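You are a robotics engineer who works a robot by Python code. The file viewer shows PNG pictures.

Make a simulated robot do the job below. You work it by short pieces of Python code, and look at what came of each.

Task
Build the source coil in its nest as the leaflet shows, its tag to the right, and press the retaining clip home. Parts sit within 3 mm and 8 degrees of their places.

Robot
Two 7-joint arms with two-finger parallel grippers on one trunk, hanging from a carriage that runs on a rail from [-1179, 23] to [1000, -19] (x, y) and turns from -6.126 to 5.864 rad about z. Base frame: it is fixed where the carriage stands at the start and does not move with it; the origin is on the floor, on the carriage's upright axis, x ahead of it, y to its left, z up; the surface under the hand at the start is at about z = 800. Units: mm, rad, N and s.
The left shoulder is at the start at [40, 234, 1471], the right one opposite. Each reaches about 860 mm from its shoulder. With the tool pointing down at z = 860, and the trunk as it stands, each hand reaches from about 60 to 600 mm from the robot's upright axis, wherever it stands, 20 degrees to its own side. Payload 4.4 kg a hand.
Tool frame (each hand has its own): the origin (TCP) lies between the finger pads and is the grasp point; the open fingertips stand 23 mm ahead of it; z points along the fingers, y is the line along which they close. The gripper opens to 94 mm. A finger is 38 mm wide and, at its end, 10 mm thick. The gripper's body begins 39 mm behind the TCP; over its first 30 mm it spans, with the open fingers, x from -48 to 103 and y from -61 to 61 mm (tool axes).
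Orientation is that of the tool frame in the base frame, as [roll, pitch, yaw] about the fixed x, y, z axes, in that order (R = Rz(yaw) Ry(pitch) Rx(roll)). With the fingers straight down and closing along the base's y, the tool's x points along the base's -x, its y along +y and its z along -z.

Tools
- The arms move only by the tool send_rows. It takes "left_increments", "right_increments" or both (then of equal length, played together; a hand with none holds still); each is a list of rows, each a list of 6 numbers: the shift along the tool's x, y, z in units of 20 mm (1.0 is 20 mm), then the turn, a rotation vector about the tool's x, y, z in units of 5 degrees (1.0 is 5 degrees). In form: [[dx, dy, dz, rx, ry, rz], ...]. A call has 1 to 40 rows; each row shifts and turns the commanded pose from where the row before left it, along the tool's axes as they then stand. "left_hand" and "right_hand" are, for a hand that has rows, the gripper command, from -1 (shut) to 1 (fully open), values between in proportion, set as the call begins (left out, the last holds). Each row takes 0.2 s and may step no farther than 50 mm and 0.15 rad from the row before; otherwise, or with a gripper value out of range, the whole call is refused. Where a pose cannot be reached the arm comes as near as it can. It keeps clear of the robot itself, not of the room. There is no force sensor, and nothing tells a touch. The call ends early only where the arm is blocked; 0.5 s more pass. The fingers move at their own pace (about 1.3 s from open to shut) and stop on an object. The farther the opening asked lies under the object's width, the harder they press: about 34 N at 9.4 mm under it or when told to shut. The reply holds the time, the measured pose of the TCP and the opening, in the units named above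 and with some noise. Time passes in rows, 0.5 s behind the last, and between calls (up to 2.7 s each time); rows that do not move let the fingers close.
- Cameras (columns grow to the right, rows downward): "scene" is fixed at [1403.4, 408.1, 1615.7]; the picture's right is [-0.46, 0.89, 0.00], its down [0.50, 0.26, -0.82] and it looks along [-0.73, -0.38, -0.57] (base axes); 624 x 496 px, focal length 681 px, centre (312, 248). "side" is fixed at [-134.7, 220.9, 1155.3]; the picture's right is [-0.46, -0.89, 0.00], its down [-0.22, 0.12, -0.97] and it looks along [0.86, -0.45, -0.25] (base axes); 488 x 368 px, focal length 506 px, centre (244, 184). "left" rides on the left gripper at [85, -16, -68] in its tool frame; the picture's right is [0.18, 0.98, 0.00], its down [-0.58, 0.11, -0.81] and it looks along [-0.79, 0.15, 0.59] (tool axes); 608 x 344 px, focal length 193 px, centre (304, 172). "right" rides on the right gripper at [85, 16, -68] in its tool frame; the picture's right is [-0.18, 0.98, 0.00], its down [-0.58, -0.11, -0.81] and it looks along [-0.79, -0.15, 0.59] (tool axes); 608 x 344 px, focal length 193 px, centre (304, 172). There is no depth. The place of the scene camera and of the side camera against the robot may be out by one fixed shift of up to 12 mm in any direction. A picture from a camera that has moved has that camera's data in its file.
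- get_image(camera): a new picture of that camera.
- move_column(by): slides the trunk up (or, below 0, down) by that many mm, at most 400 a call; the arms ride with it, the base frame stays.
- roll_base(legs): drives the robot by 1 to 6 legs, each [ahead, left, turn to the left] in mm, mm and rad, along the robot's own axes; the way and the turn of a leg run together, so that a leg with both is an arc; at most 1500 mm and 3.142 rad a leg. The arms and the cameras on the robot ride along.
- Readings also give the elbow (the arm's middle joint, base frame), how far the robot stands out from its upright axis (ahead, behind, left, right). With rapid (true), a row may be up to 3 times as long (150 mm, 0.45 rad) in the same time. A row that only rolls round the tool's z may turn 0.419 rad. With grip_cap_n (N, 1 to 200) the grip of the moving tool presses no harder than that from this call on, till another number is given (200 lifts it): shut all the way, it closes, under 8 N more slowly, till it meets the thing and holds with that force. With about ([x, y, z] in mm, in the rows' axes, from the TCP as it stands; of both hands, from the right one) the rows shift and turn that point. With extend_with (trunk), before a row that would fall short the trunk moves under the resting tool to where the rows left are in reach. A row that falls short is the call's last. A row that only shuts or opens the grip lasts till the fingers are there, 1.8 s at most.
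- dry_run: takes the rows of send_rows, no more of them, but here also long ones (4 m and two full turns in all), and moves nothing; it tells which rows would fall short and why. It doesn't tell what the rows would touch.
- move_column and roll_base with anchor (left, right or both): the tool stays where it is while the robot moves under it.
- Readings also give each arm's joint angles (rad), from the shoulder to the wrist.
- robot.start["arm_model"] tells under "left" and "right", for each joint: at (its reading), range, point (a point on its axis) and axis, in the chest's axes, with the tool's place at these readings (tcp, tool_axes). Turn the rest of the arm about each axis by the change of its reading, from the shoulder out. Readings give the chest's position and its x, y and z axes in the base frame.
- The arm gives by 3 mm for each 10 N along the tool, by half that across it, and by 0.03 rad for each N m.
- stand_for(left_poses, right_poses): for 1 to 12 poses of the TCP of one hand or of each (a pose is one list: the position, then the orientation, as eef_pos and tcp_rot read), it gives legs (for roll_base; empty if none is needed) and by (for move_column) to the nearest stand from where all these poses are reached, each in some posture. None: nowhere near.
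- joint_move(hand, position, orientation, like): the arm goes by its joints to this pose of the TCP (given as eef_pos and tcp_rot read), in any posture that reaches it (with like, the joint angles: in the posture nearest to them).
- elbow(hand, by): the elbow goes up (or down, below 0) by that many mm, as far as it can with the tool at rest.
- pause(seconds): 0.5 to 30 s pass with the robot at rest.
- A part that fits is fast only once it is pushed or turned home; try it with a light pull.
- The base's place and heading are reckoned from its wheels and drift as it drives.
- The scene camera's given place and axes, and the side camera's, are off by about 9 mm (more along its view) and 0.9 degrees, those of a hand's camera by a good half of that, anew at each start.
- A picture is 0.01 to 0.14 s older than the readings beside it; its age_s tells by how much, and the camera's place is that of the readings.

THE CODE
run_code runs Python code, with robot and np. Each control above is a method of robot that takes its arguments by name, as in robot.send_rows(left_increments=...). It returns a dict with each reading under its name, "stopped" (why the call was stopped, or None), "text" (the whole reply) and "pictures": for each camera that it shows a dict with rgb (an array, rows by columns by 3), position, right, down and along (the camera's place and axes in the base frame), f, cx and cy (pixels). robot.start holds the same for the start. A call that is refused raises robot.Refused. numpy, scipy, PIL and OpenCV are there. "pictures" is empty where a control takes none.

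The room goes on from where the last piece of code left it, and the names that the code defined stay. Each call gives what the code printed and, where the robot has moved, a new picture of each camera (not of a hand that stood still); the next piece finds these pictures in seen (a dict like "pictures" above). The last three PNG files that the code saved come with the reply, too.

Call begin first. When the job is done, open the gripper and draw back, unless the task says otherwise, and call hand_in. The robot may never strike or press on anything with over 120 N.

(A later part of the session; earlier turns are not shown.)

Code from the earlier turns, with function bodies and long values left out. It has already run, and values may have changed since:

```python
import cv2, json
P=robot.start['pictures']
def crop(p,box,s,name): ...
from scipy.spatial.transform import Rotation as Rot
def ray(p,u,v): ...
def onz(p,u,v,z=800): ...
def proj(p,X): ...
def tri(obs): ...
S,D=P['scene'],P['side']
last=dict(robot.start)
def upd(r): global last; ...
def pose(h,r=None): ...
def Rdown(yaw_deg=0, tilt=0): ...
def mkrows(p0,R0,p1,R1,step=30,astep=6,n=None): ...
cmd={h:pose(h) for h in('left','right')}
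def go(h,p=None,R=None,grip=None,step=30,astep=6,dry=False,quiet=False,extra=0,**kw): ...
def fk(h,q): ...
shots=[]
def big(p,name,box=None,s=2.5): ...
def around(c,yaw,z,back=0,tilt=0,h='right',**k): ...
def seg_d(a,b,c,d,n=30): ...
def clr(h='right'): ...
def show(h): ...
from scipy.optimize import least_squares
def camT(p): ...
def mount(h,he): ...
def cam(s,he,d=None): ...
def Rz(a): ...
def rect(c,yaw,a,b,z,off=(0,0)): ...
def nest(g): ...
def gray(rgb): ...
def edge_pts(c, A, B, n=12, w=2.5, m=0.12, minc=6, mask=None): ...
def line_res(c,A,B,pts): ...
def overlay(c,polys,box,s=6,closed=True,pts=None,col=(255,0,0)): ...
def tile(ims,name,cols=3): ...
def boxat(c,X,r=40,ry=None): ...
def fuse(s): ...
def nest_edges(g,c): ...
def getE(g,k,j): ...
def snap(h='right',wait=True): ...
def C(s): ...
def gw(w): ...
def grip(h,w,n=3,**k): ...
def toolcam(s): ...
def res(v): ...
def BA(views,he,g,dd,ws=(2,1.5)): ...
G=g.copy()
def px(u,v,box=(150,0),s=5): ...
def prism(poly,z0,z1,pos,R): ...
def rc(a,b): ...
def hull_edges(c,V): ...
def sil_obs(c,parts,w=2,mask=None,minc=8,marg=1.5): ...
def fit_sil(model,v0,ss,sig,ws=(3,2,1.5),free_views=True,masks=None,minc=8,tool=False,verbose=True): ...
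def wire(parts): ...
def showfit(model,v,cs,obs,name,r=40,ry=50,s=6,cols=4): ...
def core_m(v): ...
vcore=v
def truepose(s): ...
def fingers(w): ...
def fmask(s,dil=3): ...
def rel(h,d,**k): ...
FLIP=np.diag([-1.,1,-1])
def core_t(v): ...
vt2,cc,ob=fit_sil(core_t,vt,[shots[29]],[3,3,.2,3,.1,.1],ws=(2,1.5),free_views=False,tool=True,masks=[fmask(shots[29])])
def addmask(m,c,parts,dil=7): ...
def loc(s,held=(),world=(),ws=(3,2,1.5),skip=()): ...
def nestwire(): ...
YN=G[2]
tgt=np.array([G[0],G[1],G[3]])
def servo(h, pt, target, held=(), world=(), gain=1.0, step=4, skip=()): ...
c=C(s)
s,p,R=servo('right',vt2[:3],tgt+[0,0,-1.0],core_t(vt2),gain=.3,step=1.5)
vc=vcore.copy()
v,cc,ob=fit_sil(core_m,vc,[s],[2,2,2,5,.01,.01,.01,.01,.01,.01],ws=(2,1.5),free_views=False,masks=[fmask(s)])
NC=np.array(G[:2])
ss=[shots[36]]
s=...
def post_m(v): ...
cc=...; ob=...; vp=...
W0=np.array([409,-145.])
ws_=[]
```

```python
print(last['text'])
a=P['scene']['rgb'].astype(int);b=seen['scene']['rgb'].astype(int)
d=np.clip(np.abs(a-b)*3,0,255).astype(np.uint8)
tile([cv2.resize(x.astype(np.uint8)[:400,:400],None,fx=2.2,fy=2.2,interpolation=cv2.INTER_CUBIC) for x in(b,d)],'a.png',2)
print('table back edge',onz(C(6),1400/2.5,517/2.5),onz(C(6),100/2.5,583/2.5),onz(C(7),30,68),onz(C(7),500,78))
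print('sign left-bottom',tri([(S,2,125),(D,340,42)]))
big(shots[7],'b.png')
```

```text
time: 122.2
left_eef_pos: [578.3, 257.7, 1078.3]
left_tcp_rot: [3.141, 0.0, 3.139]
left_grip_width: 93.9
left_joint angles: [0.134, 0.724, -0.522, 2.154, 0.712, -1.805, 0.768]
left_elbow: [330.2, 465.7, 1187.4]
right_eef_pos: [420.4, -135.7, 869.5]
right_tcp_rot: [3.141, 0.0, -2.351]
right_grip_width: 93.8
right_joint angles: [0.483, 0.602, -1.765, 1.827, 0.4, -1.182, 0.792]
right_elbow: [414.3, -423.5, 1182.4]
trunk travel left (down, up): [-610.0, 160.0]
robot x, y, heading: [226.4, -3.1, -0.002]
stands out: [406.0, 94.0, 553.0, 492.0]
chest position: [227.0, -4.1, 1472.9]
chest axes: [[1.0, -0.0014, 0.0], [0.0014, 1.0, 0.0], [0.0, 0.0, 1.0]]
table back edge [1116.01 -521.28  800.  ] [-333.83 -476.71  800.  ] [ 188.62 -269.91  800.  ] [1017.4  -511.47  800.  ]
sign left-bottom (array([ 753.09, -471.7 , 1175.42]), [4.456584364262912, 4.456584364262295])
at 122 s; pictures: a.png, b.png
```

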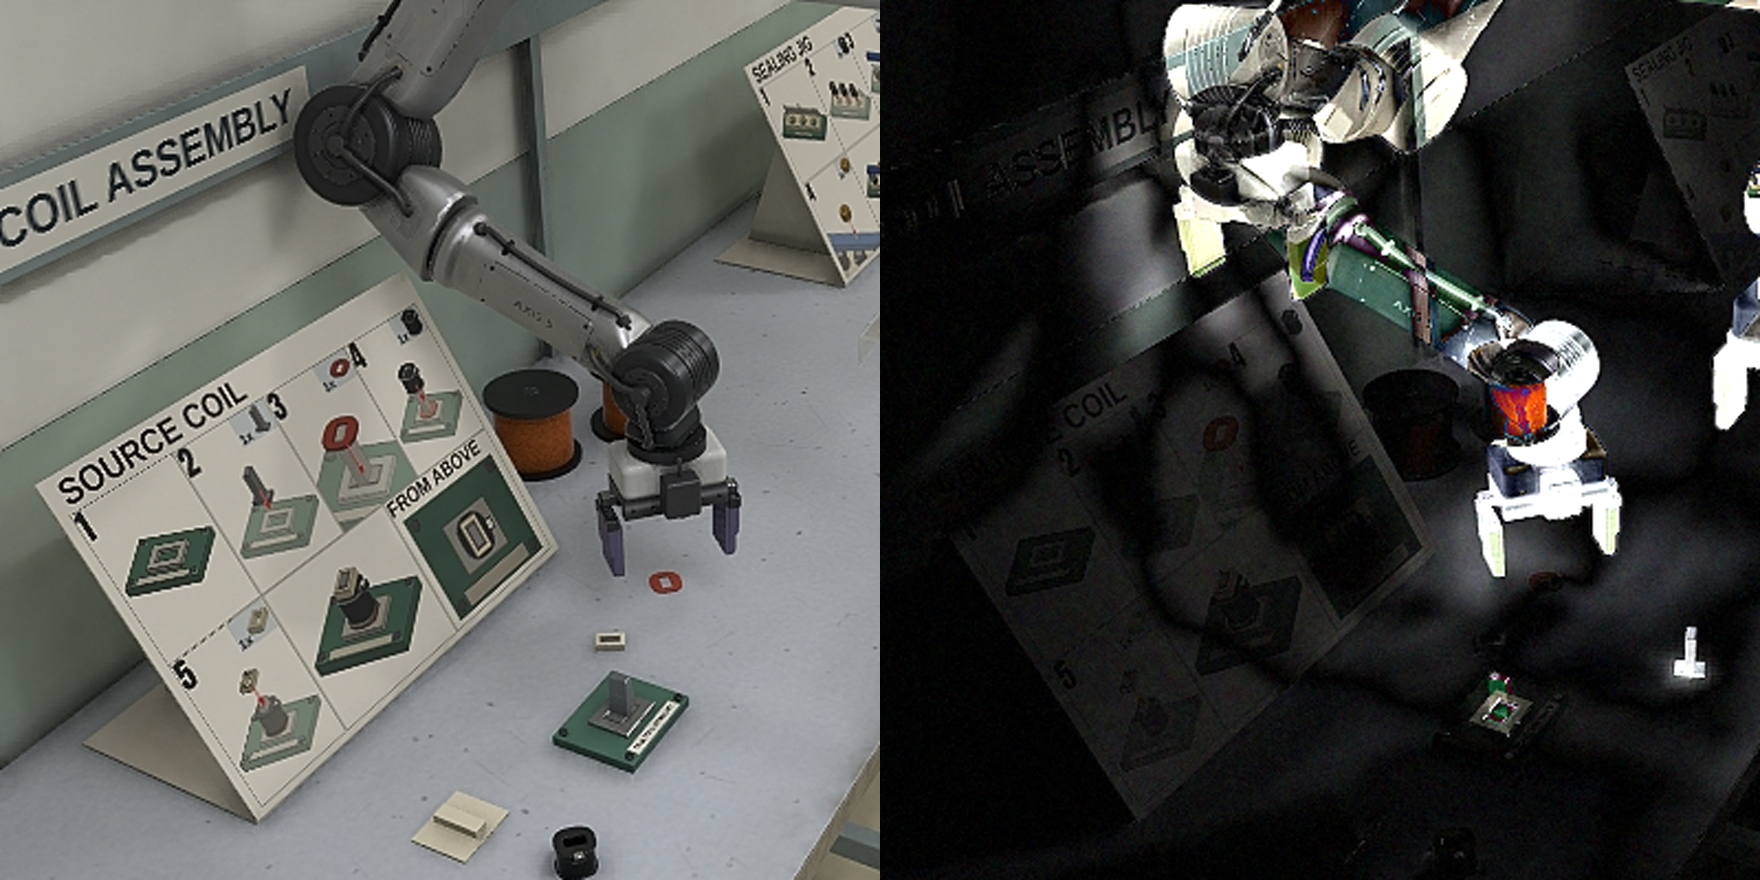

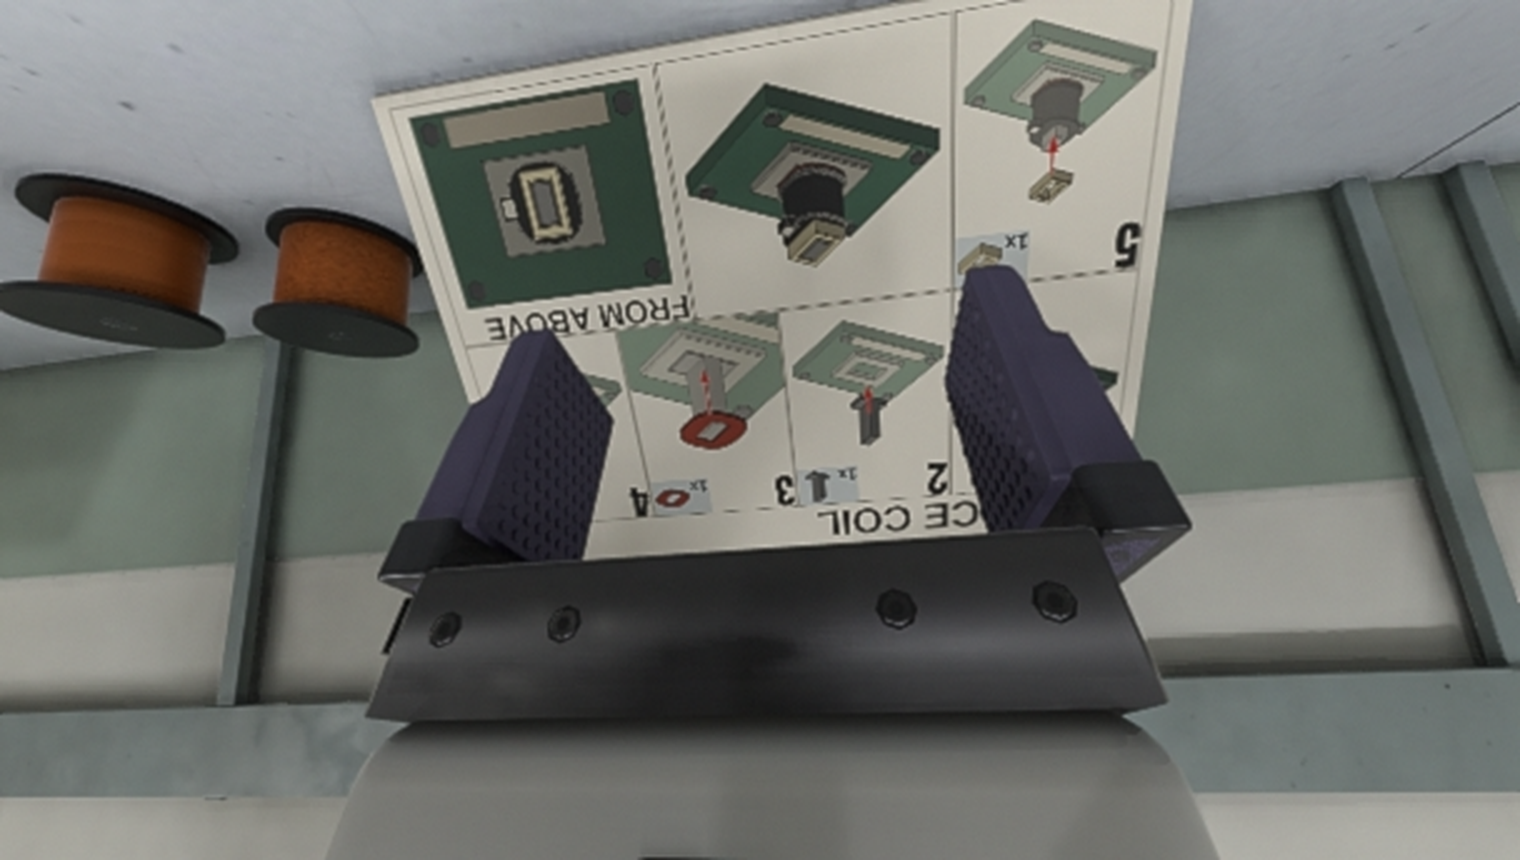

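```python
class Halt(Exception): pass
def go(h,p=None,R=None,grip=None,step=30,astep=6,dry=False,quiet=False,chunk=40,ylim=-390,**kw):
    p0,R0=cmd[h]
    p=p0 if p is None else np.array(p,float); R=R0 if R is None else R
    rows=mkrows(p0,R0,p,R,step,astep)
    if dry:
        r=robot.dry_run(**{h+'_increments':rows}); print(r['text']); return r
    i=0;n=len(rows);rv=Rot.from_matrix(R0.T@R).as_rotvec()
    while i<n:
        k=chunk
        if h=='right':
            ey=last['right_elbow'][1]; per=np.linalg.norm(p-p0)/n*1.2+np.degrees(np.linalg.norm(rv))/n*1.0+1e-6
            k=int(np.clip((ey+400)/per,1,chunk))
        a={h+'_increments':rows[i:i+k]}
        if grip is not None: a[h+'_hand']=grip
        r=upd(robot.send_rows(**a,**kw)); i=min(n,i+k)
        if r.get('stopped'):
            print(r['text']); cmd[h]=pose(h); show(h); raise Halt('stopped')
        cmd[h]=(p0+(p-p0)*i/n,R0@Rot.from_rotvec(rv*i/n).as_matrix())
        if h=='right' and ((last['right_elbow'][1]<ylim and last['right_elbow'][1]<ey) or clr()<88): show(h); raise Halt('elbow near rail or leaflet')
    if not quiet: show(h)
    return r
go('right',[425,-75,880],step=15)
print(last['stands out'])
r=upd(robot.move_column(by=60)); print(r['text']); cmd={h:pose(h) for h in('left','right')}
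```

```text
right pos [426.4 -74.2 881.3] err [1.4 0.8 1.3] roterr [0.02 0.02 0.3 ] grip 93.8 elbow [425.5, -379.0, 1161.9] q [0.492, 0.463, -1.747, 1.794, 0.426, -1.281, 0.822] t 126.1
   axis-to-leaflet 108
[406.0, 94.0, 553.0, 442.0]
time: 127.4
left_eef_pos: [579.1, 257.6, 1138.3]
left_tcp_rot: [3.141, 0.0, 3.139]
left_grip_width: 93.9
left_joint angles: [0.133, 0.724, -0.522, 2.15, 0.712, -1.801, 0.766]
left_elbow: [335.9, 467.5, 1246.4]
right_eef_pos: [425.8, -75.2, 940.6]
right_tcp_rot: [3.141, 0.0, -2.351]
right_grip_width: 93.8
right_joint angles: [0.494, 0.464, -1.752, 1.792, 0.426, -1.278, 0.826]
right_elbow: [428.0, -380.6, 1222.3]
trunk travel left (down, up): [-670.0, 100.0]
robot x, y, heading: [226.3, -3.1, -0.002]
stands out: [406.0, 94.0, 553.0, 442.0]
chest position: [228.0, -4.8, 1534.3]
chest axes: [[1.0, -0.0014, -0.0001], [0.0014, 1.0, 0.0], [0.0001, 0.0, 1.0]]
at 127 s; pictures: scene, right, left, side
```

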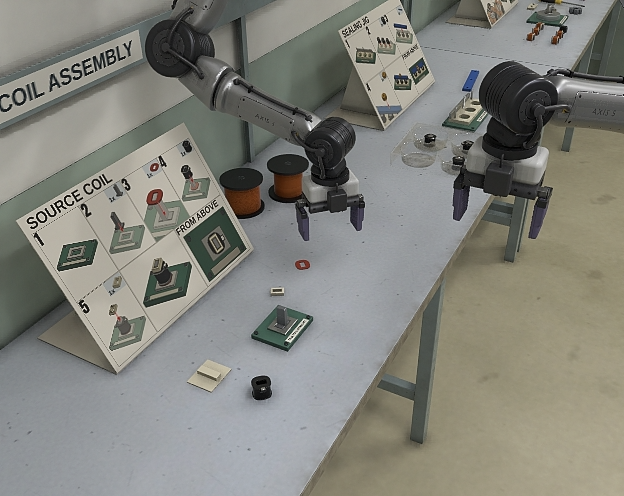

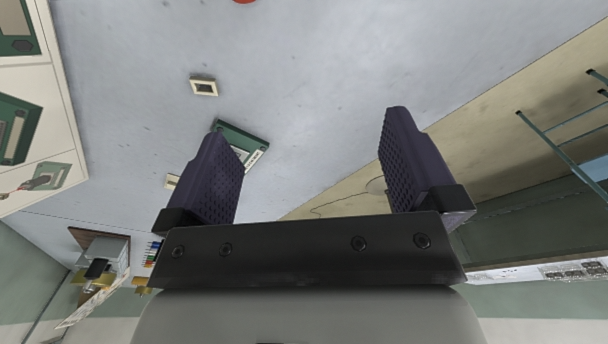

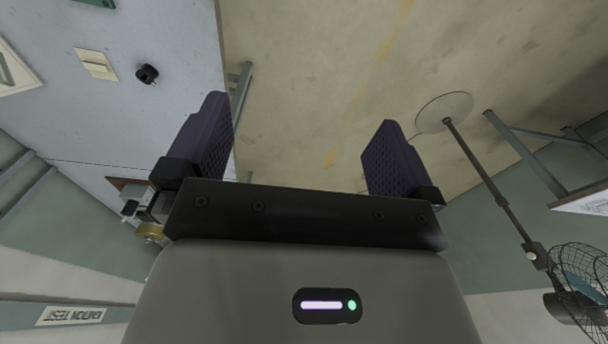

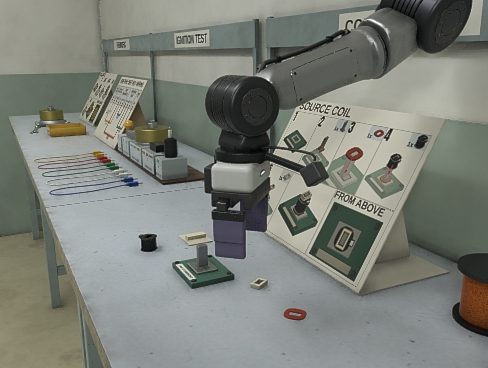

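```python
def ecircle(tcp,h='right'):
    _,_,pts=fk(h,last[h+'_joint angles']);pts=np.array(pts)+last['chest position']
    S_,E,W=pts[1],pts[3],pts[5];l1=np.linalg.norm(E-S_);l2=np.linalg.norm(W-E)
    W=np.array(tcp)+[0,0,162];d=np.linalg.norm(W-S_);u=(W-S_)/d;a=(l1*l1-l2*l2+d*d)/2/d
    if d>l1+l2: print('out of reach',d,l1+l2);return
    r=np.sqrt(l1*l1-a*a);e1=np.array([0,0,-1.])+u*u[2];e1/=np.linalg.norm(e1);e2=np.cross(u,e1)
    if e2[1]>0: e2=-e2
    print('d',round(d),'of',round(l1+l2),[ (S_+a*u+r*(np.cos(t)*e1+np.sin(t)*e2)).round().astype(int).tolist() for t in np.radians([-30,0,30,60,90,120])])
for t in([426,-75,940],[430,-10,900],[409,-145,823],[599,-87,836],[599,-87,890],[511,-146,824],[750,-40,830]): ecircle(t)
go('right',[430,-10,900],step=15)
r=upd(robot.elbow(hand='right',by=-60)); show('right')
```

```text
d 489 of 703 [[134, -197, 1186], [204, -305, 1170], [315, -371, 1186], [438, -376, 1229], [539, -320, 1287], [592, -216, 1346]]
d 549 of 703 [[175, -181, 1175], [250, -265, 1160], [354, -307, 1175], [458, -297, 1216], [536, -238, 1271], [567, -144, 1327]]
d 575 of 703 [[151, -196, 1180], [186, -294, 1172], [263, -363, 1180], [363, -386, 1201], [458, -355, 1231], [523, -279, 1261]]
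d 648 of 703 [[331, -136, 1179], [345, -204, 1168], [387, -259, 1179], [445, -287, 1206], [503, -280, 1244], [547, -240, 1282]]
d 604 of 703 [[300, -126, 1177], [320, -216, 1163], [374, -289, 1177], [449, -326, 1217], [524, -318, 1271], [578, -267, 1324]]
d 607 of 703 [[240, -155, 1169], [252, -245, 1159], [303, -320, 1169], [381, -360, 1197], [464, -353, 1235], [530, -302, 1272]]
out of reach 752.3921384490935 702.7414594480266
right pos [431.5  -9.5 900.3] err [1.5 0.5 0.3] roterr [0. 0. 0.] grip 93.8 elbow [422.9, -310.7, 1199.6] q [0.45, 0.265, -1.731, 1.536, 0.429, -1.23, 0.798] t 130.0
   axis-to-leaflet 172
right pos [428.8  -9.4 900.4] err [-1.2  0.6  0.4] roterr [0.16 0.24 0.11] grip 93.8 elbow [303.7, -293.2, 1164.4] q [0.061, 0.222, -1.182, 1.536, 0.148, -1.354, 0.363] t 131.2
   axis-to-leaflet 182
at 131 s; pictures: scene, right, side
```

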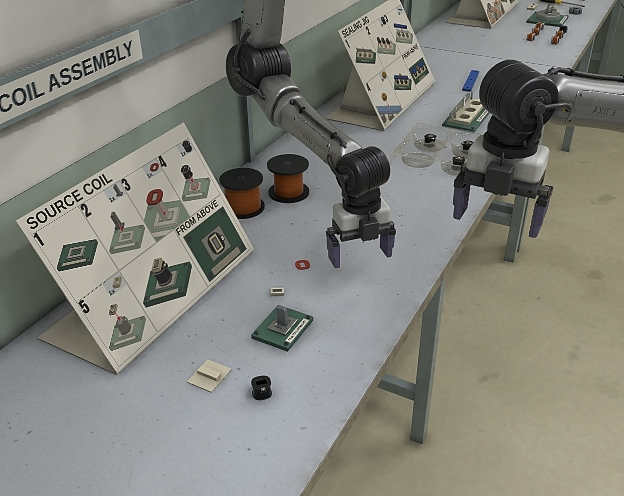

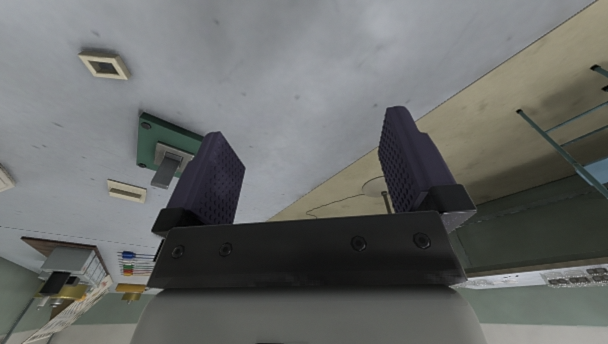

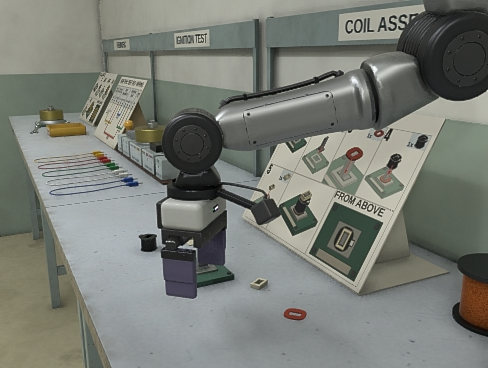

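```python
def supe(a,b,e,n=32):
    t=np.linspace(0,2*np.pi,n,endpoint=False)
    return np.c_[a/2*np.sign(np.cos(t))*np.abs(np.cos(t))**(2/e),b/2*np.sign(np.sin(t))*np.abs(np.sin(t))**(2/e)]
def wash_m(v):
    x,y,z,yaw,a,b,e,t=v; return [prism(supe(a,b,e),0,t,np.array([x,y,z]),Rz(yaw))]
def redcam(s):
    s=dict(s); r=s['rgb'].astype(float); k=np.clip((r[...,0]-r[...,1])/(r[...,0]+r[...,1]+10)*500,0,255); s['rgb']=np.dstack([k]*3).astype(np.uint8); return s
for s in ws_:
    c=C(s); k=redcam(s)['rgb'][...,0]>100; k[170:]=0;k[:,:200]=0;k[:,400:]=0; yy,xx=np.nonzero(k); print(onz(c,xx.mean()+.5,yy.mean()+.5,801))
vw,cc,ob=fit_sil(wash_m,[409,-145,800,38,34,28,2.8,1.5],ws_,[5,5,.3,10,4,4,1,1],ws=(6,4,2,1.5))
showfit(wash_m,vw,cc,ob,'a.png',40,40,7)
# slot corners (top face) picked from the enlarged crops
bx=[boxat(C(s),[409,-145,800],40,40) for s in ws_]
for c,b,pp in zip(cc,bx,[[(143,242),(310,240),(324,324),(158,328)],[(773-560,165),(913-560,270),(858-560,340),(718-560,236)],[(1337-1120,146),(1437-1120,132),(1456-1120,316),(1358-1120,326)]]):
    X=np.array([onz(c,u/7+b[0],v/7+b[1],800+vw[7]) for u,v in pp]); print((X-vw[:3])@Rz(vw[3]))
```

```text
[ 403.79 -146.2   801.  ]
[ 403.14 -146.62  801.  ]
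[ 402.89 -149.84  801.  ]
fit [ 404.86 -147.61  799.91   40.73   31.88   29.96    2.64    1.59] 
 sd [0.35 0.49 0.31 0.5  0.16 0.15 0.03 0.2 ] n 157 med 0.06577151605363857
[[-8.43  4.91  1.68]
 [ 8.8   4.91  1.68]
 [ 8.98 -4.79  1.68]
 [-9.17 -5.04  1.68]]
[[-8.47  4.95  1.68]
 [ 8.82  5.19  1.68]
 [ 9.19 -4.74  1.68]
 [-8.81 -4.44  1.68]]
[[-8.78 -4.66  1.68]
 [-9.12  4.81  1.68]
 [ 9.26  5.25  1.68]
 [ 9.38 -5.08  1.68]]
at 131 s; pictures: a.png
```

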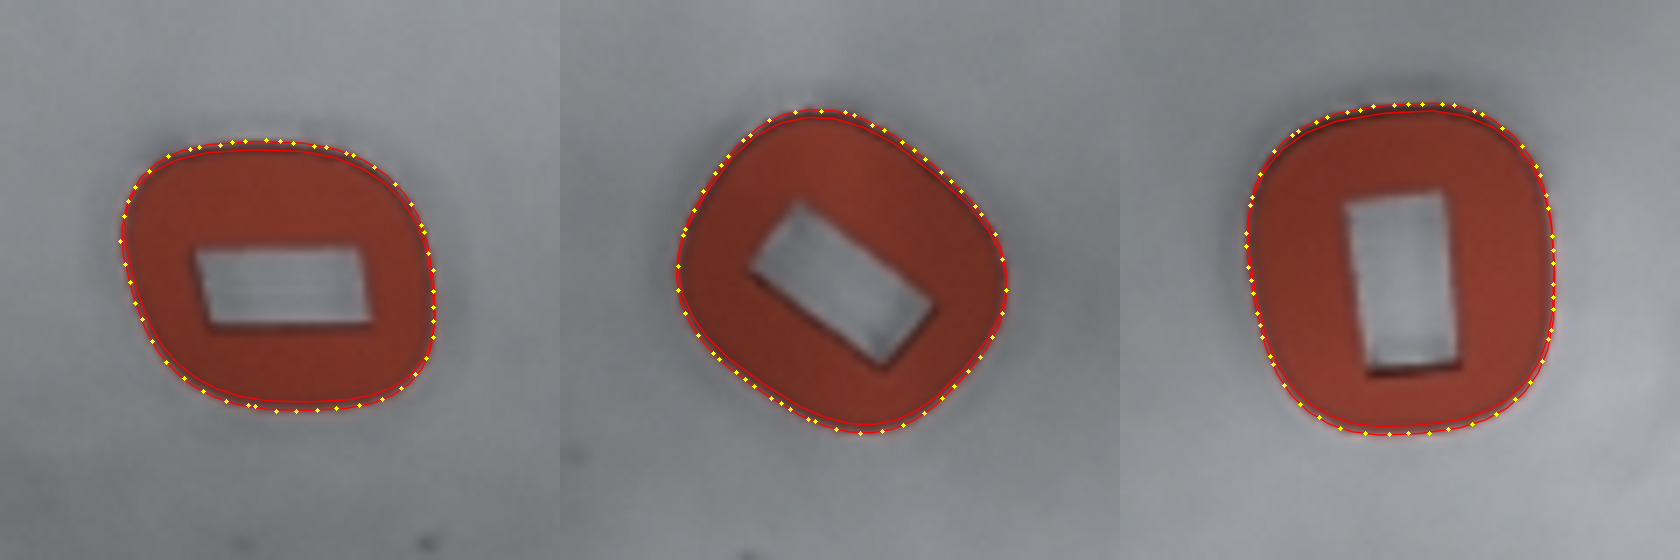

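```python
Rw=Rdown(40.7)
go('right',[404.9,-147.6,860],Rw,grip=gw(46),step=15)
s=snap()
sgw=[5,5,.01,10,.01,.01,.01,.01]
v,cc,ob=fit_sil(wash_m,vw,[s],sgw,free_views=False,masks=[fmask(s)])
assert np.linalg.norm(v[:2]-vw[:2])<3 and sum(len(o[3]) for o in ob[0])>20
go('right',[404.9,-147.6,829],step=8); s=snap()
v,cc,ob=fit_sil(wash_m,vw,[s],[5,5,2,10,.01,.01,.01,.01],free_views=False,masks=[fmask(s)])
print('in tool',s['R'].T@(v[:3]-s['tcp']))
showfit(wash_m,v,cc,ob,'a.png',70,60,7)
```

```text
right pos [ 404.5 -148.2  858.6] err [-0.4 -0.6 -1.4] roterr [ 0.2   0.17 -0.04] grip 45.8 elbow [263.4, -391.1, 1191.0] q [-0.045, 0.494, -1.101, 1.58, 0.199, -1.119, 0.356] t 135.0
   axis-to-leaflet 147
Traceback (most recent call last):
  File "code29", line 3, in <module>
    go('right',[404.9,-147.6,860],Rw,grip=gw(46),step=15)
    ~~^^^^^^^^^^^^^^^^^^^^^^^^^^^^^^^^^^^^^^^^^^^^^^^^^^^
  File "code26", line 21, in go
    if h=='right' and ((last['right_elbow'][1]<ylim and last['right_elbow'][1]<ey) or clr()<88): show(h); raise Halt('elbow near rail or leaflet')
                                                                                                          ^^^^^^^^^^^^^^^^^^^^^^^^^^^^^^^^^^^^^^^^
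Halt: elbow near rail or leaflet
at 135 s; pictures: scene, right, side
```

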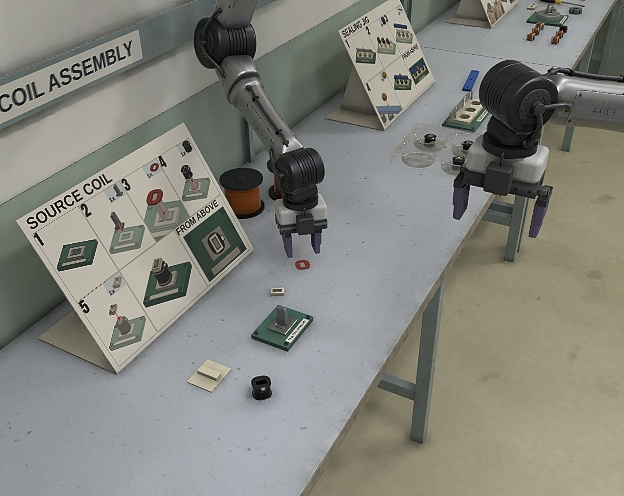

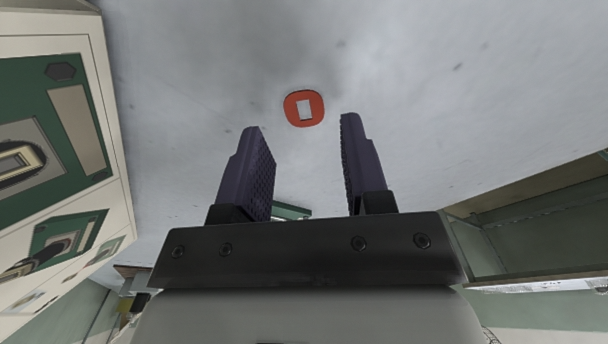

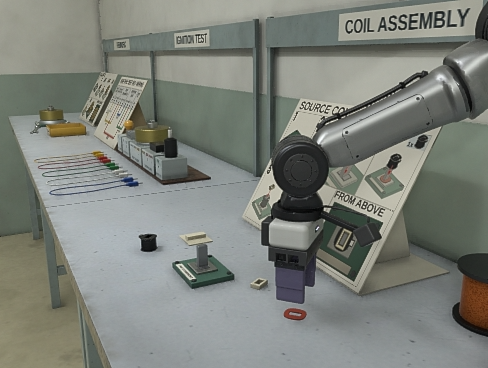

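```python
r=upd(robot.elbow(hand='right',by=-15)); show('right'); print(last['stands out'])
s=snap()
sgw=[5,5,.01,10,.01,.01,.01,.01]
v,cc,ob=fit_sil(wash_m,vw,[s],sgw,free_views=False,masks=[fmask(s)])
assert np.linalg.norm(v[:2]-vw[:2])<3 and sum(len(o[3]) for o in ob[0])>20
go('right',[404.9,-147.6,829],step=8); s=snap()
v,cc,ob=fit_sil(wash_m,vw,[s],[5,5,2,10,.01,.01,.01,.01],free_views=False,masks=[fmask(s)])
print('in tool',s['R'].T@(v[:3]-s['tcp']))
showfit(wash_m,v,cc,ob,'a.png',70,60,7)
```

```text
right pos [ 404.8 -148.   858.6] err [-0.1 -0.4 -1.4] roterr [ 0.2   0.17 -0.04] grip 45.8 elbow [198.4, -346.7, 1179.8] q [-0.25, 0.351, -0.749, 1.58, 0.087, -1.159, 0.065] t 136.2
   axis-to-leaflet 180
[406.0, 105.0, 553.0, 424.0]
shot 42 right [ 404.8 -147.9  858.6]
fit [ 405.07 -148.13  799.91   40.93   31.88   29.96    2.64    1.59] 
 sd [0.06 0.05 0.01 1.12 0.01 0.01 0.01 0.01] n 46 med 0.07886350864941195
right pos [ 405.4 -148.6  828.3] err [ 0.5 -1.  -0.7] roterr [ 0.16  0.13 -0.04] grip 45.8 elbow [207.7, -334.7, 1173.7] q [-0.222, 0.316, -0.757, 1.449, 0.084, -1.072, 0.056] t 138.0
   axis-to-leaflet 174
shot 43 right [ 404.9 -146.6  828.7]
fit [ 405.64 -147.61  799.58   40.89   31.88   29.96    2.64    1.59] 
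 sd [0.17 0.1  0.21 0.99 0.01 0.01 0.01 0.01] n 49 med 0.06805426907970369
in tool [-0.52 -0.95 28.56]
at 139 s; pictures: scene, right, side, a.png
```

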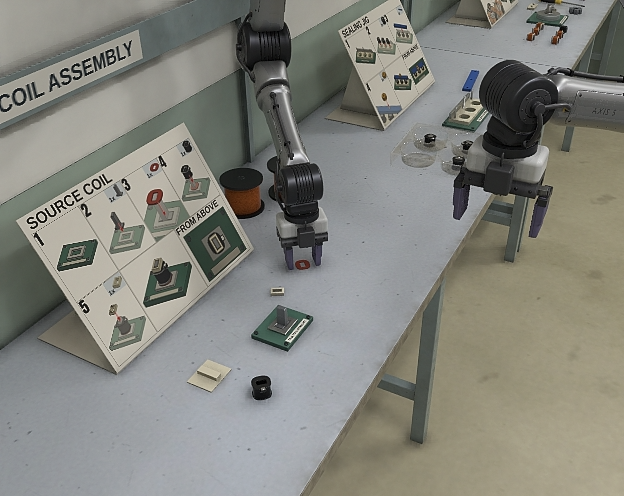

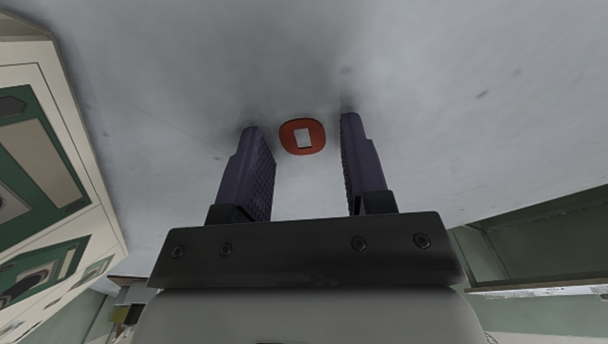

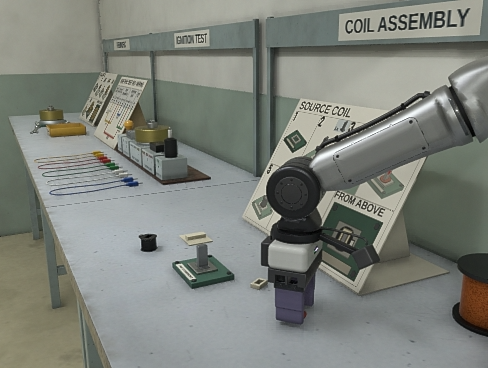

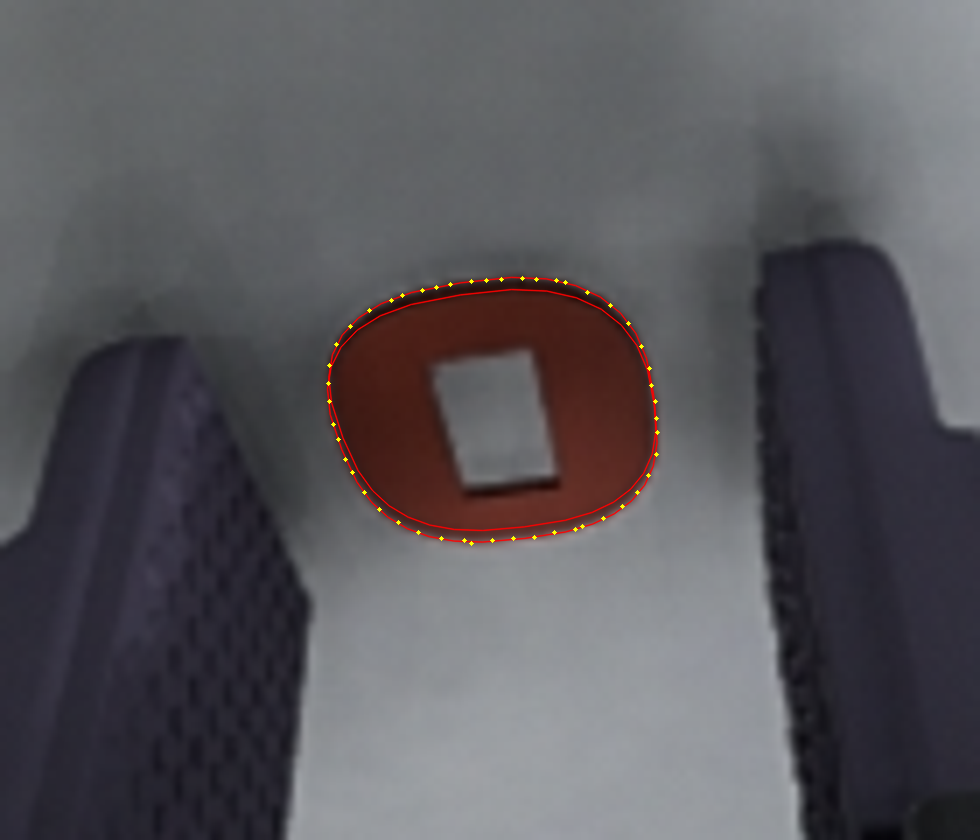

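```python
def wash_t(v):
    x,y,z,yaw,rx,ry=v;R=Rot.from_euler('xyz',[rx,ry,yaw],degrees=True).as_matrix()@FLIP
    return [prism(supe(*vw[4:7]),0,vw[7],np.array([x,y,z]),R)]
def wfit(s,v0,sig=(3,3,3,5,.2,.2),ws=(3,2,1.5)):
    return fit_sil(wash_t,v0,[s],sig,ws=ws,free_views=False,tool=True,masks=[fmask(s)])
rel('right',[0,-.6,4.5],step=2); s=snap(); vwt,cc,ob=wfit(s,[-.5,-.3,24,0,0,0])
rel('right',[0,0,2],step=1); s=snap(); vwt,cc,ob=wfit(s,[-.5,-.3,23,0,0,0])
showfit(wash_t,vwt,cc,ob,'a.png',70,60,7)
```

```text
right pos [ 406.  -149.2  824.2] err [ 0.71 -1.15 -0.3 ] roterr [ 0.23  0.05 -0.04] grip 45.8 elbow [208.3, -334.9, 1174.3] q [-0.216, 0.311, -0.757, 1.431, 0.084, -1.061, 0.054] t 139.4
   axis-to-leaflet 172
shot 44 right [ 405.7 -149.3  824.2]
fit [ 0.48  0.12 25.35  0.12  0.05 -0.03] 
 sd [0.22 0.06 0.23 0.97 0.19 0.18] n 51 med 0.07313228879667331
right pos [ 406.2 -146.7  822.2] err [ 0.91  1.35 -0.3 ] roterr [ 0.16  0.13 -0.04] grip 45.5 elbow [214.2, -334.0, 1171.2] q [-0.215, 0.309, -0.757, 1.421, 0.084, -1.054, 0.052] t 140.6
   axis-to-leaflet 172
shot 45 right [ 406.2 -146.7  822.2]
fit [ 0.3   0.34 23.23 -0.09  0.04 -0.02] 
 sd [0.21 0.06 0.22 0.93 0.18 0.17] n 51 med 0.05948267694118729
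at 141 s; pictures: scene, right, side, a.png
```

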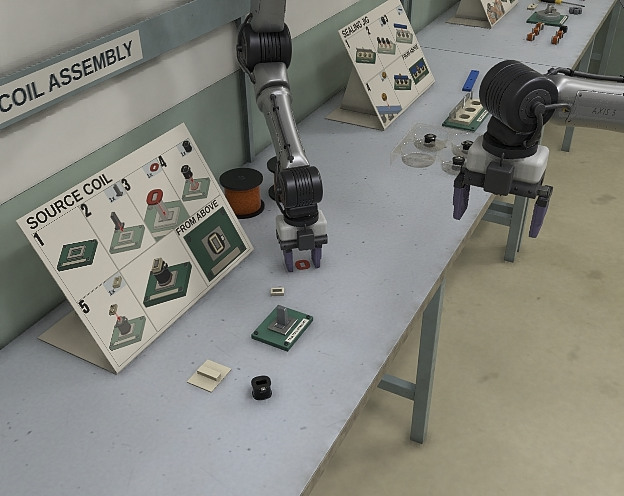

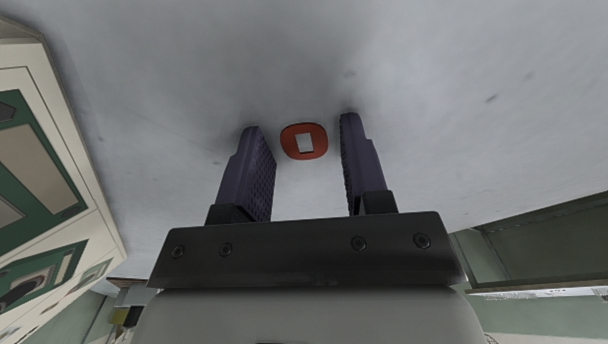

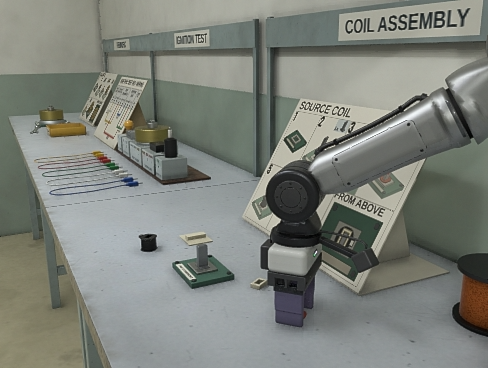

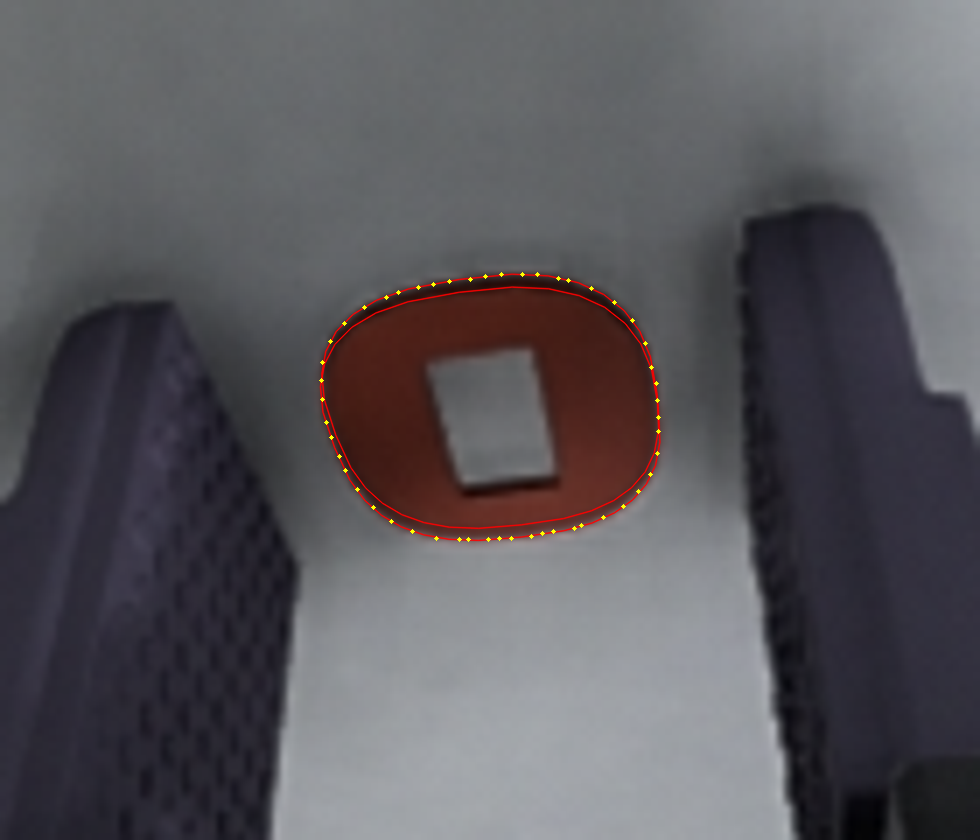

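```python
rel('right',[0,0,.8],step=1); s=snap(); vwt,cc,ob=wfit(s,[.3,.3,23,0,0,0])
grip('right',0,n=8,grip_cap_n=10); s1=snap()
rel('right',[0,0,-15],step=3); s2=snap()
tile([overlay(toolcam(q),[],(250,90,360,190),6) for q in(s,s1,s2)],'a.png')
```

```text
right pos [ 406.1 -146.6  822.2] err [0.81 1.45 0.5 ] roterr [ 0.16  0.13 -0.04] grip 45.8 elbow [214.2, -334.0, 1171.2] q [-0.215, 0.309, -0.757, 1.421, 0.082, -1.054, 0.054] t 141.5
   axis-to-leaflet 172
shot 46 right [ 406.1 -146.6  822.1]
fit [ 0.28  0.27 23.2  -0.08  0.01 -0.  ] 
 sd [0.21 0.06 0.22 0.93 0.18 0.17] n 51 med 0.06265569758662057
grip 29.2
shot 47 right [ 406.5 -147.   822.1]
right pos [ 405.6 -147.7  836.6] err [ 0.31  0.35 -0.1 ] roterr [ 0.03  0.02 -0.16] grip 29.2 elbow [204.2, -335.9, 1176.1] q [-0.23, 0.323, -0.754, 1.482, 0.079, -1.096, 0.061] t 147.4
   axis-to-leaflet 176
shot 48 right [ 405.6 -147.7  836.5]
at 148 s; pictures: scene, right, side, a.png
```

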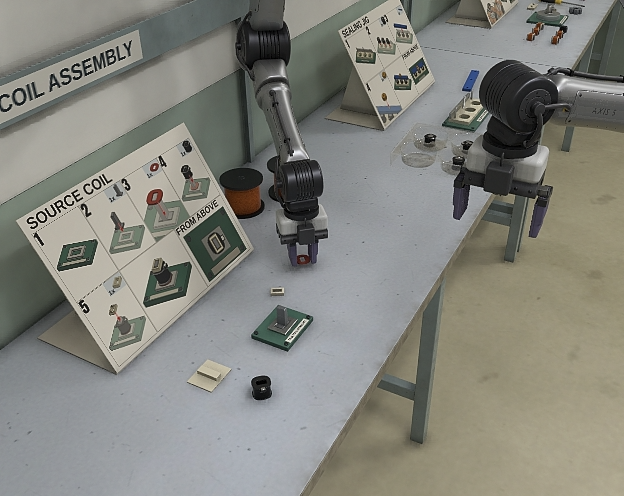

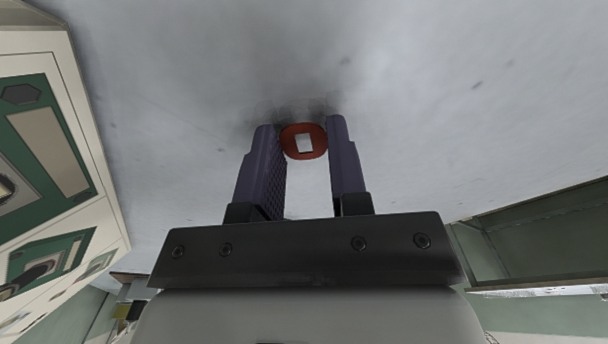

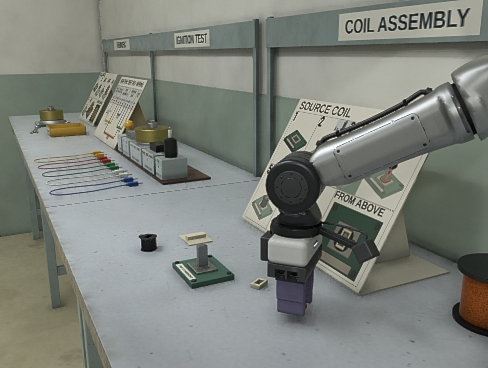

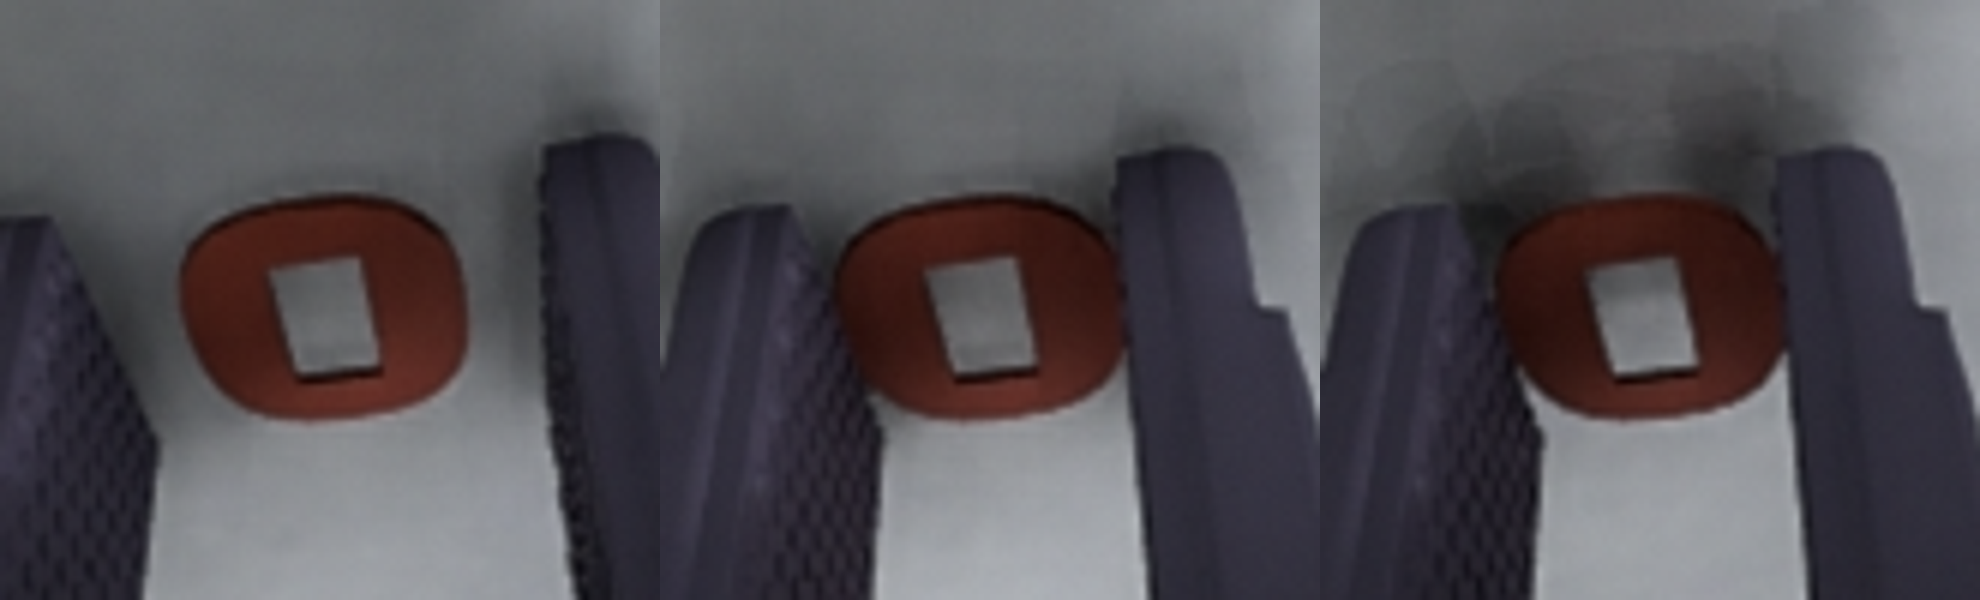

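```python
def slot_fit(s,v0,a,b,zt,zb,ws=(2,1.5)):
    c=toolcam(s);v=np.r_[v0,a,b]
    def E(v):
        x,y,yaw,a,b=v;T=rect((x,y),yaw,a,b,zt);B=rect((x,y),yaw,a,b,zb)
        return [(B[0],B[1]),(T[1],T[2]),(T[2],T[3]),(B[3],B[0])]
    for w in ws:
        ob=[edge_pts(c,A,B,n=8,w=w,m=.2) for A,B in E(v)]
        f=least_squares(lambda v:np.concatenate([line_res(c,A,B,p) for (A,B),p in zip(E(v),ob)]),v);v=f.x
    print('slot',v,np.sqrt(np.mean(f.fun**2))); return v
sl=slot_fit(s2,[.3,0,0],18,9.8,21.6,23.2)
vwt,cc,ob=wfit(s2,[.3,0,23.2,0,0,0],sig=(3,3,.2,5,2,2),ws=(2,1.5))
POST=np.array([599.6,-87.2,849.9]); PY=88.3
go('right',cmd['right'][0]+[0,0,52],step=10,quiet=True)
Rp=Rdown(PY+sl[2]); wp=np.array([sl[0],sl[1],23.2])
go('right',POST+[0,0,14]-Rp@wp,Rp,step=15,astep=4)
vc[:4]=[POST[0],POST[1],G[3],PY]; vc[9]=40.8
s=snap(); p,R=loc(s,wash_t(vwt),core_m(vc)); print(p+R@wp-POST)
sl2=slot_fit(s,sl[:3],sl[3],sl[4],21.6,23.2)
c=C(s); tile([overlay(c,nestwire()+wire(core_m(vc))+wire([V@R.T+p for V in wash_t(vwt)]),(240,50,370,180),7),overlay(c,[],(240,50,370,180),7)],'a.png',2)
```

```text
slot [ 0.27 -0.09  0.49 17.99  9.74] 0.0993878242835788
fit [ 0.4  -0.18 23.24  0.06 -0.35 -0.12] 
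 sd [0.2  0.11 0.2  1.57 0.51 0.28] n 33 med 0.06911782571191322
right pos [600.5 -87.3 888.3] err [ 0.99 -0.37  1.2 ] roterr [-0.12 -0.15 -0.01] grip 29.2 elbow [384.2, -298.6, 1181.0] q [0.283, 0.227, -0.977, 1.246, 0.377, -1.243, -0.728] t 155.5
   axis-to-leaflet 163
shot 49 right [600.4 -87.2 888.3]
loc [ 0.29 -0.24 -1.03 -0.01  0.    0.01] n 51 med 0.16
[ 0.82 -0.3  14.03]
slot [ 0.3  -0.13  0.06 18.2   9.97] 0.07476232215003277
at 156 s; pictures: scene, right, side, a.png
```

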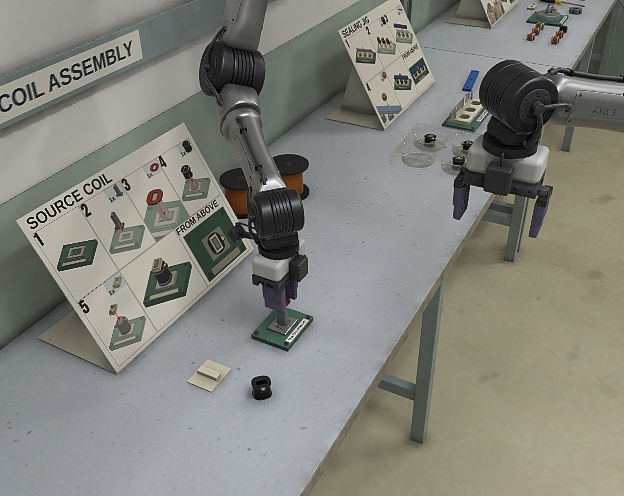

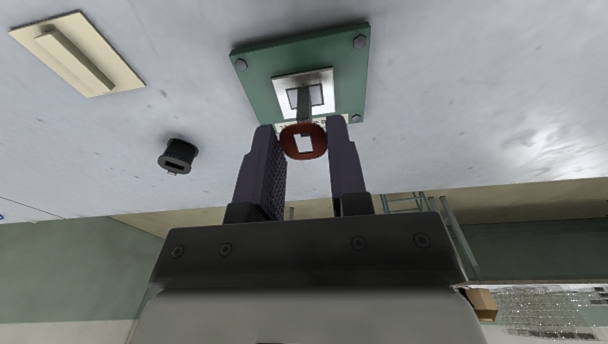

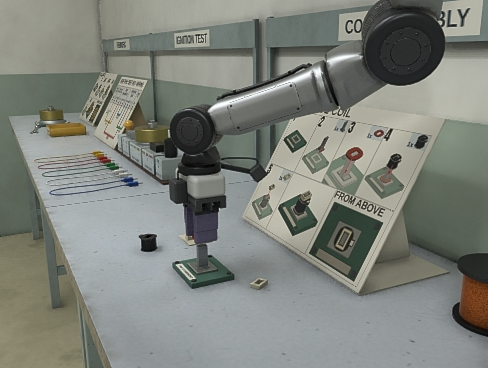

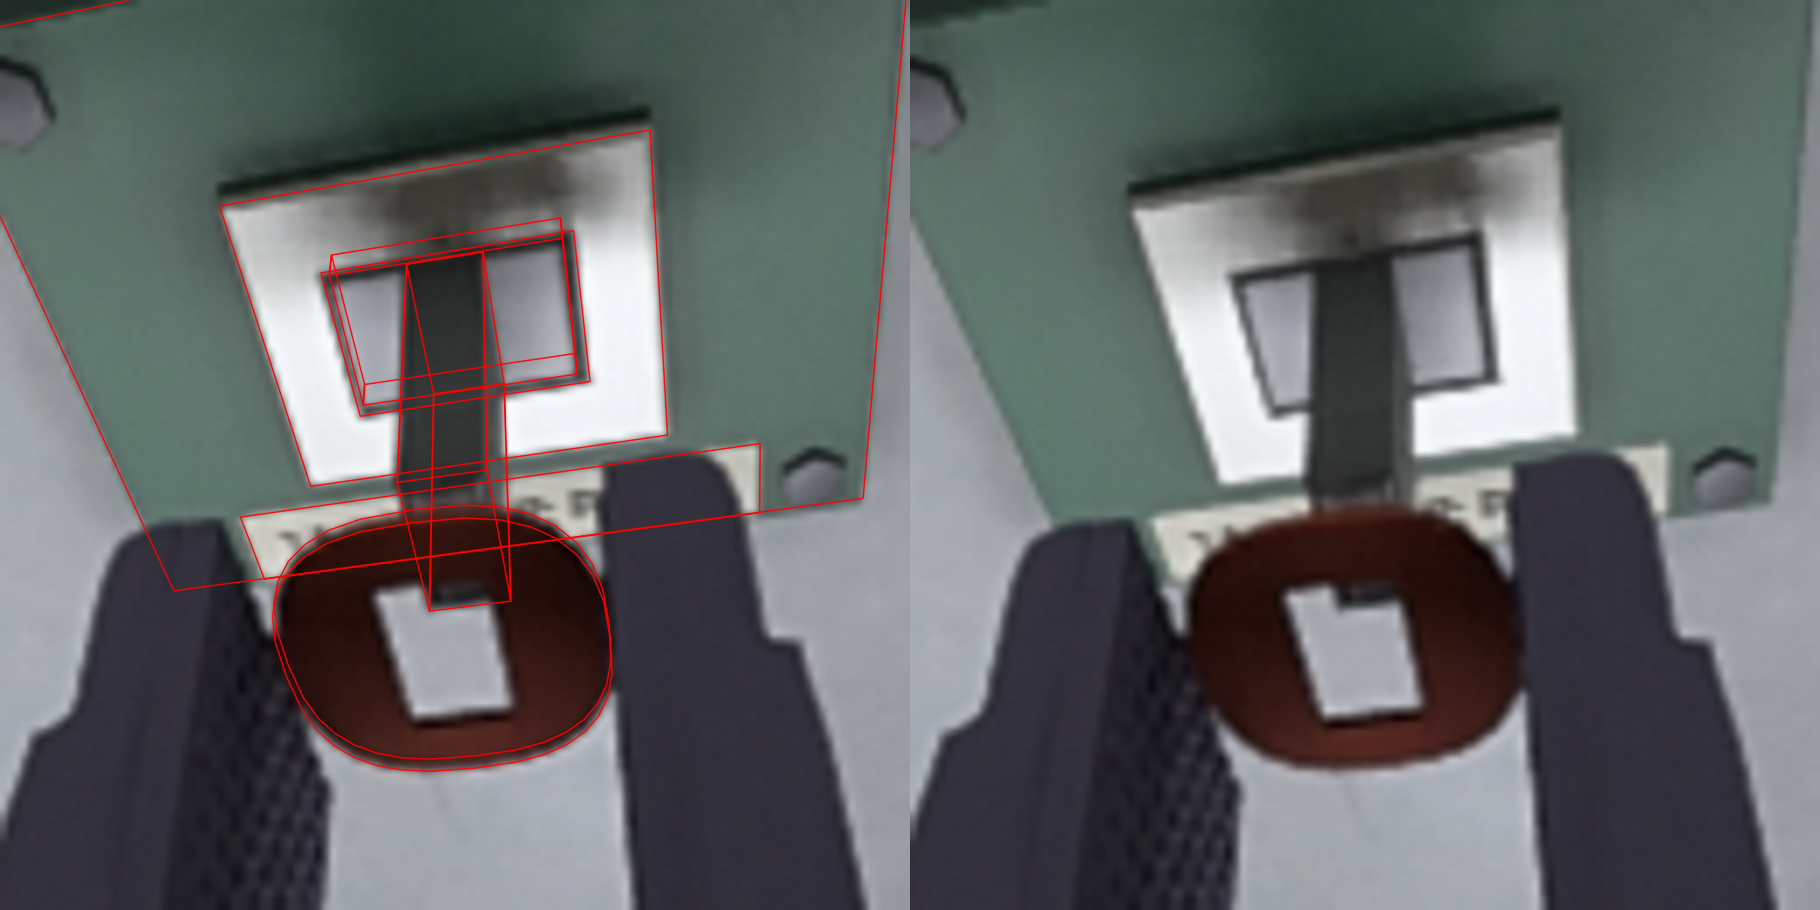

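```python
def both(s,held,world,box=(255,70,355,180),sc=8,name='a.png'):
    p,R=truepose(s);c=C(s); tile([overlay(c,nestwire()+wire(world)+wire([V@R.T+p for V in held]),box,sc),overlay(c,[],box,sc)],name,2)
for z in(7,4,2):
    s,p,R=servo('right',wp,POST+[0,0,z],wash_t(vwt),core_m(vc),gain=.8,step=2)
both(s,wash_t(vwt),core_m(vc))
```

```text
shot 50 right [598.3 -86.3 880.6]
loc [ 0.8   0.   -0.24  0.    0.02 -0.02] n 46 med 0.16
  off [-0.4   0.03  0.16] rot [-0.05 -0.2  -0.11] cmd-true [-0.18  0.18 -0.19]
shot 51 right [601.2 -87.6 878.3]
loc [ 0.42 -0.73 -0.48 -0.01  0.02 -0.  ] n 44 med 0.17
  off [ 0.95 -1.59  0.62] rot [-0.06 -0.2  -0.08] cmd-true [-1.21  1.78 -0.81]
shot 52 right [598.7 -85.7 875.5]
loc [ 0.47 -0.01 -0.39 -0.    0.04 -0.01] n 43 med 0.16
  off [ 0.04  1.6  -0.12] rot [-0.   -0.18 -0.11] cmd-true [-1.06 -0.12 -0.7 ]
at 160 s; pictures: scene, right, side, a.png
```

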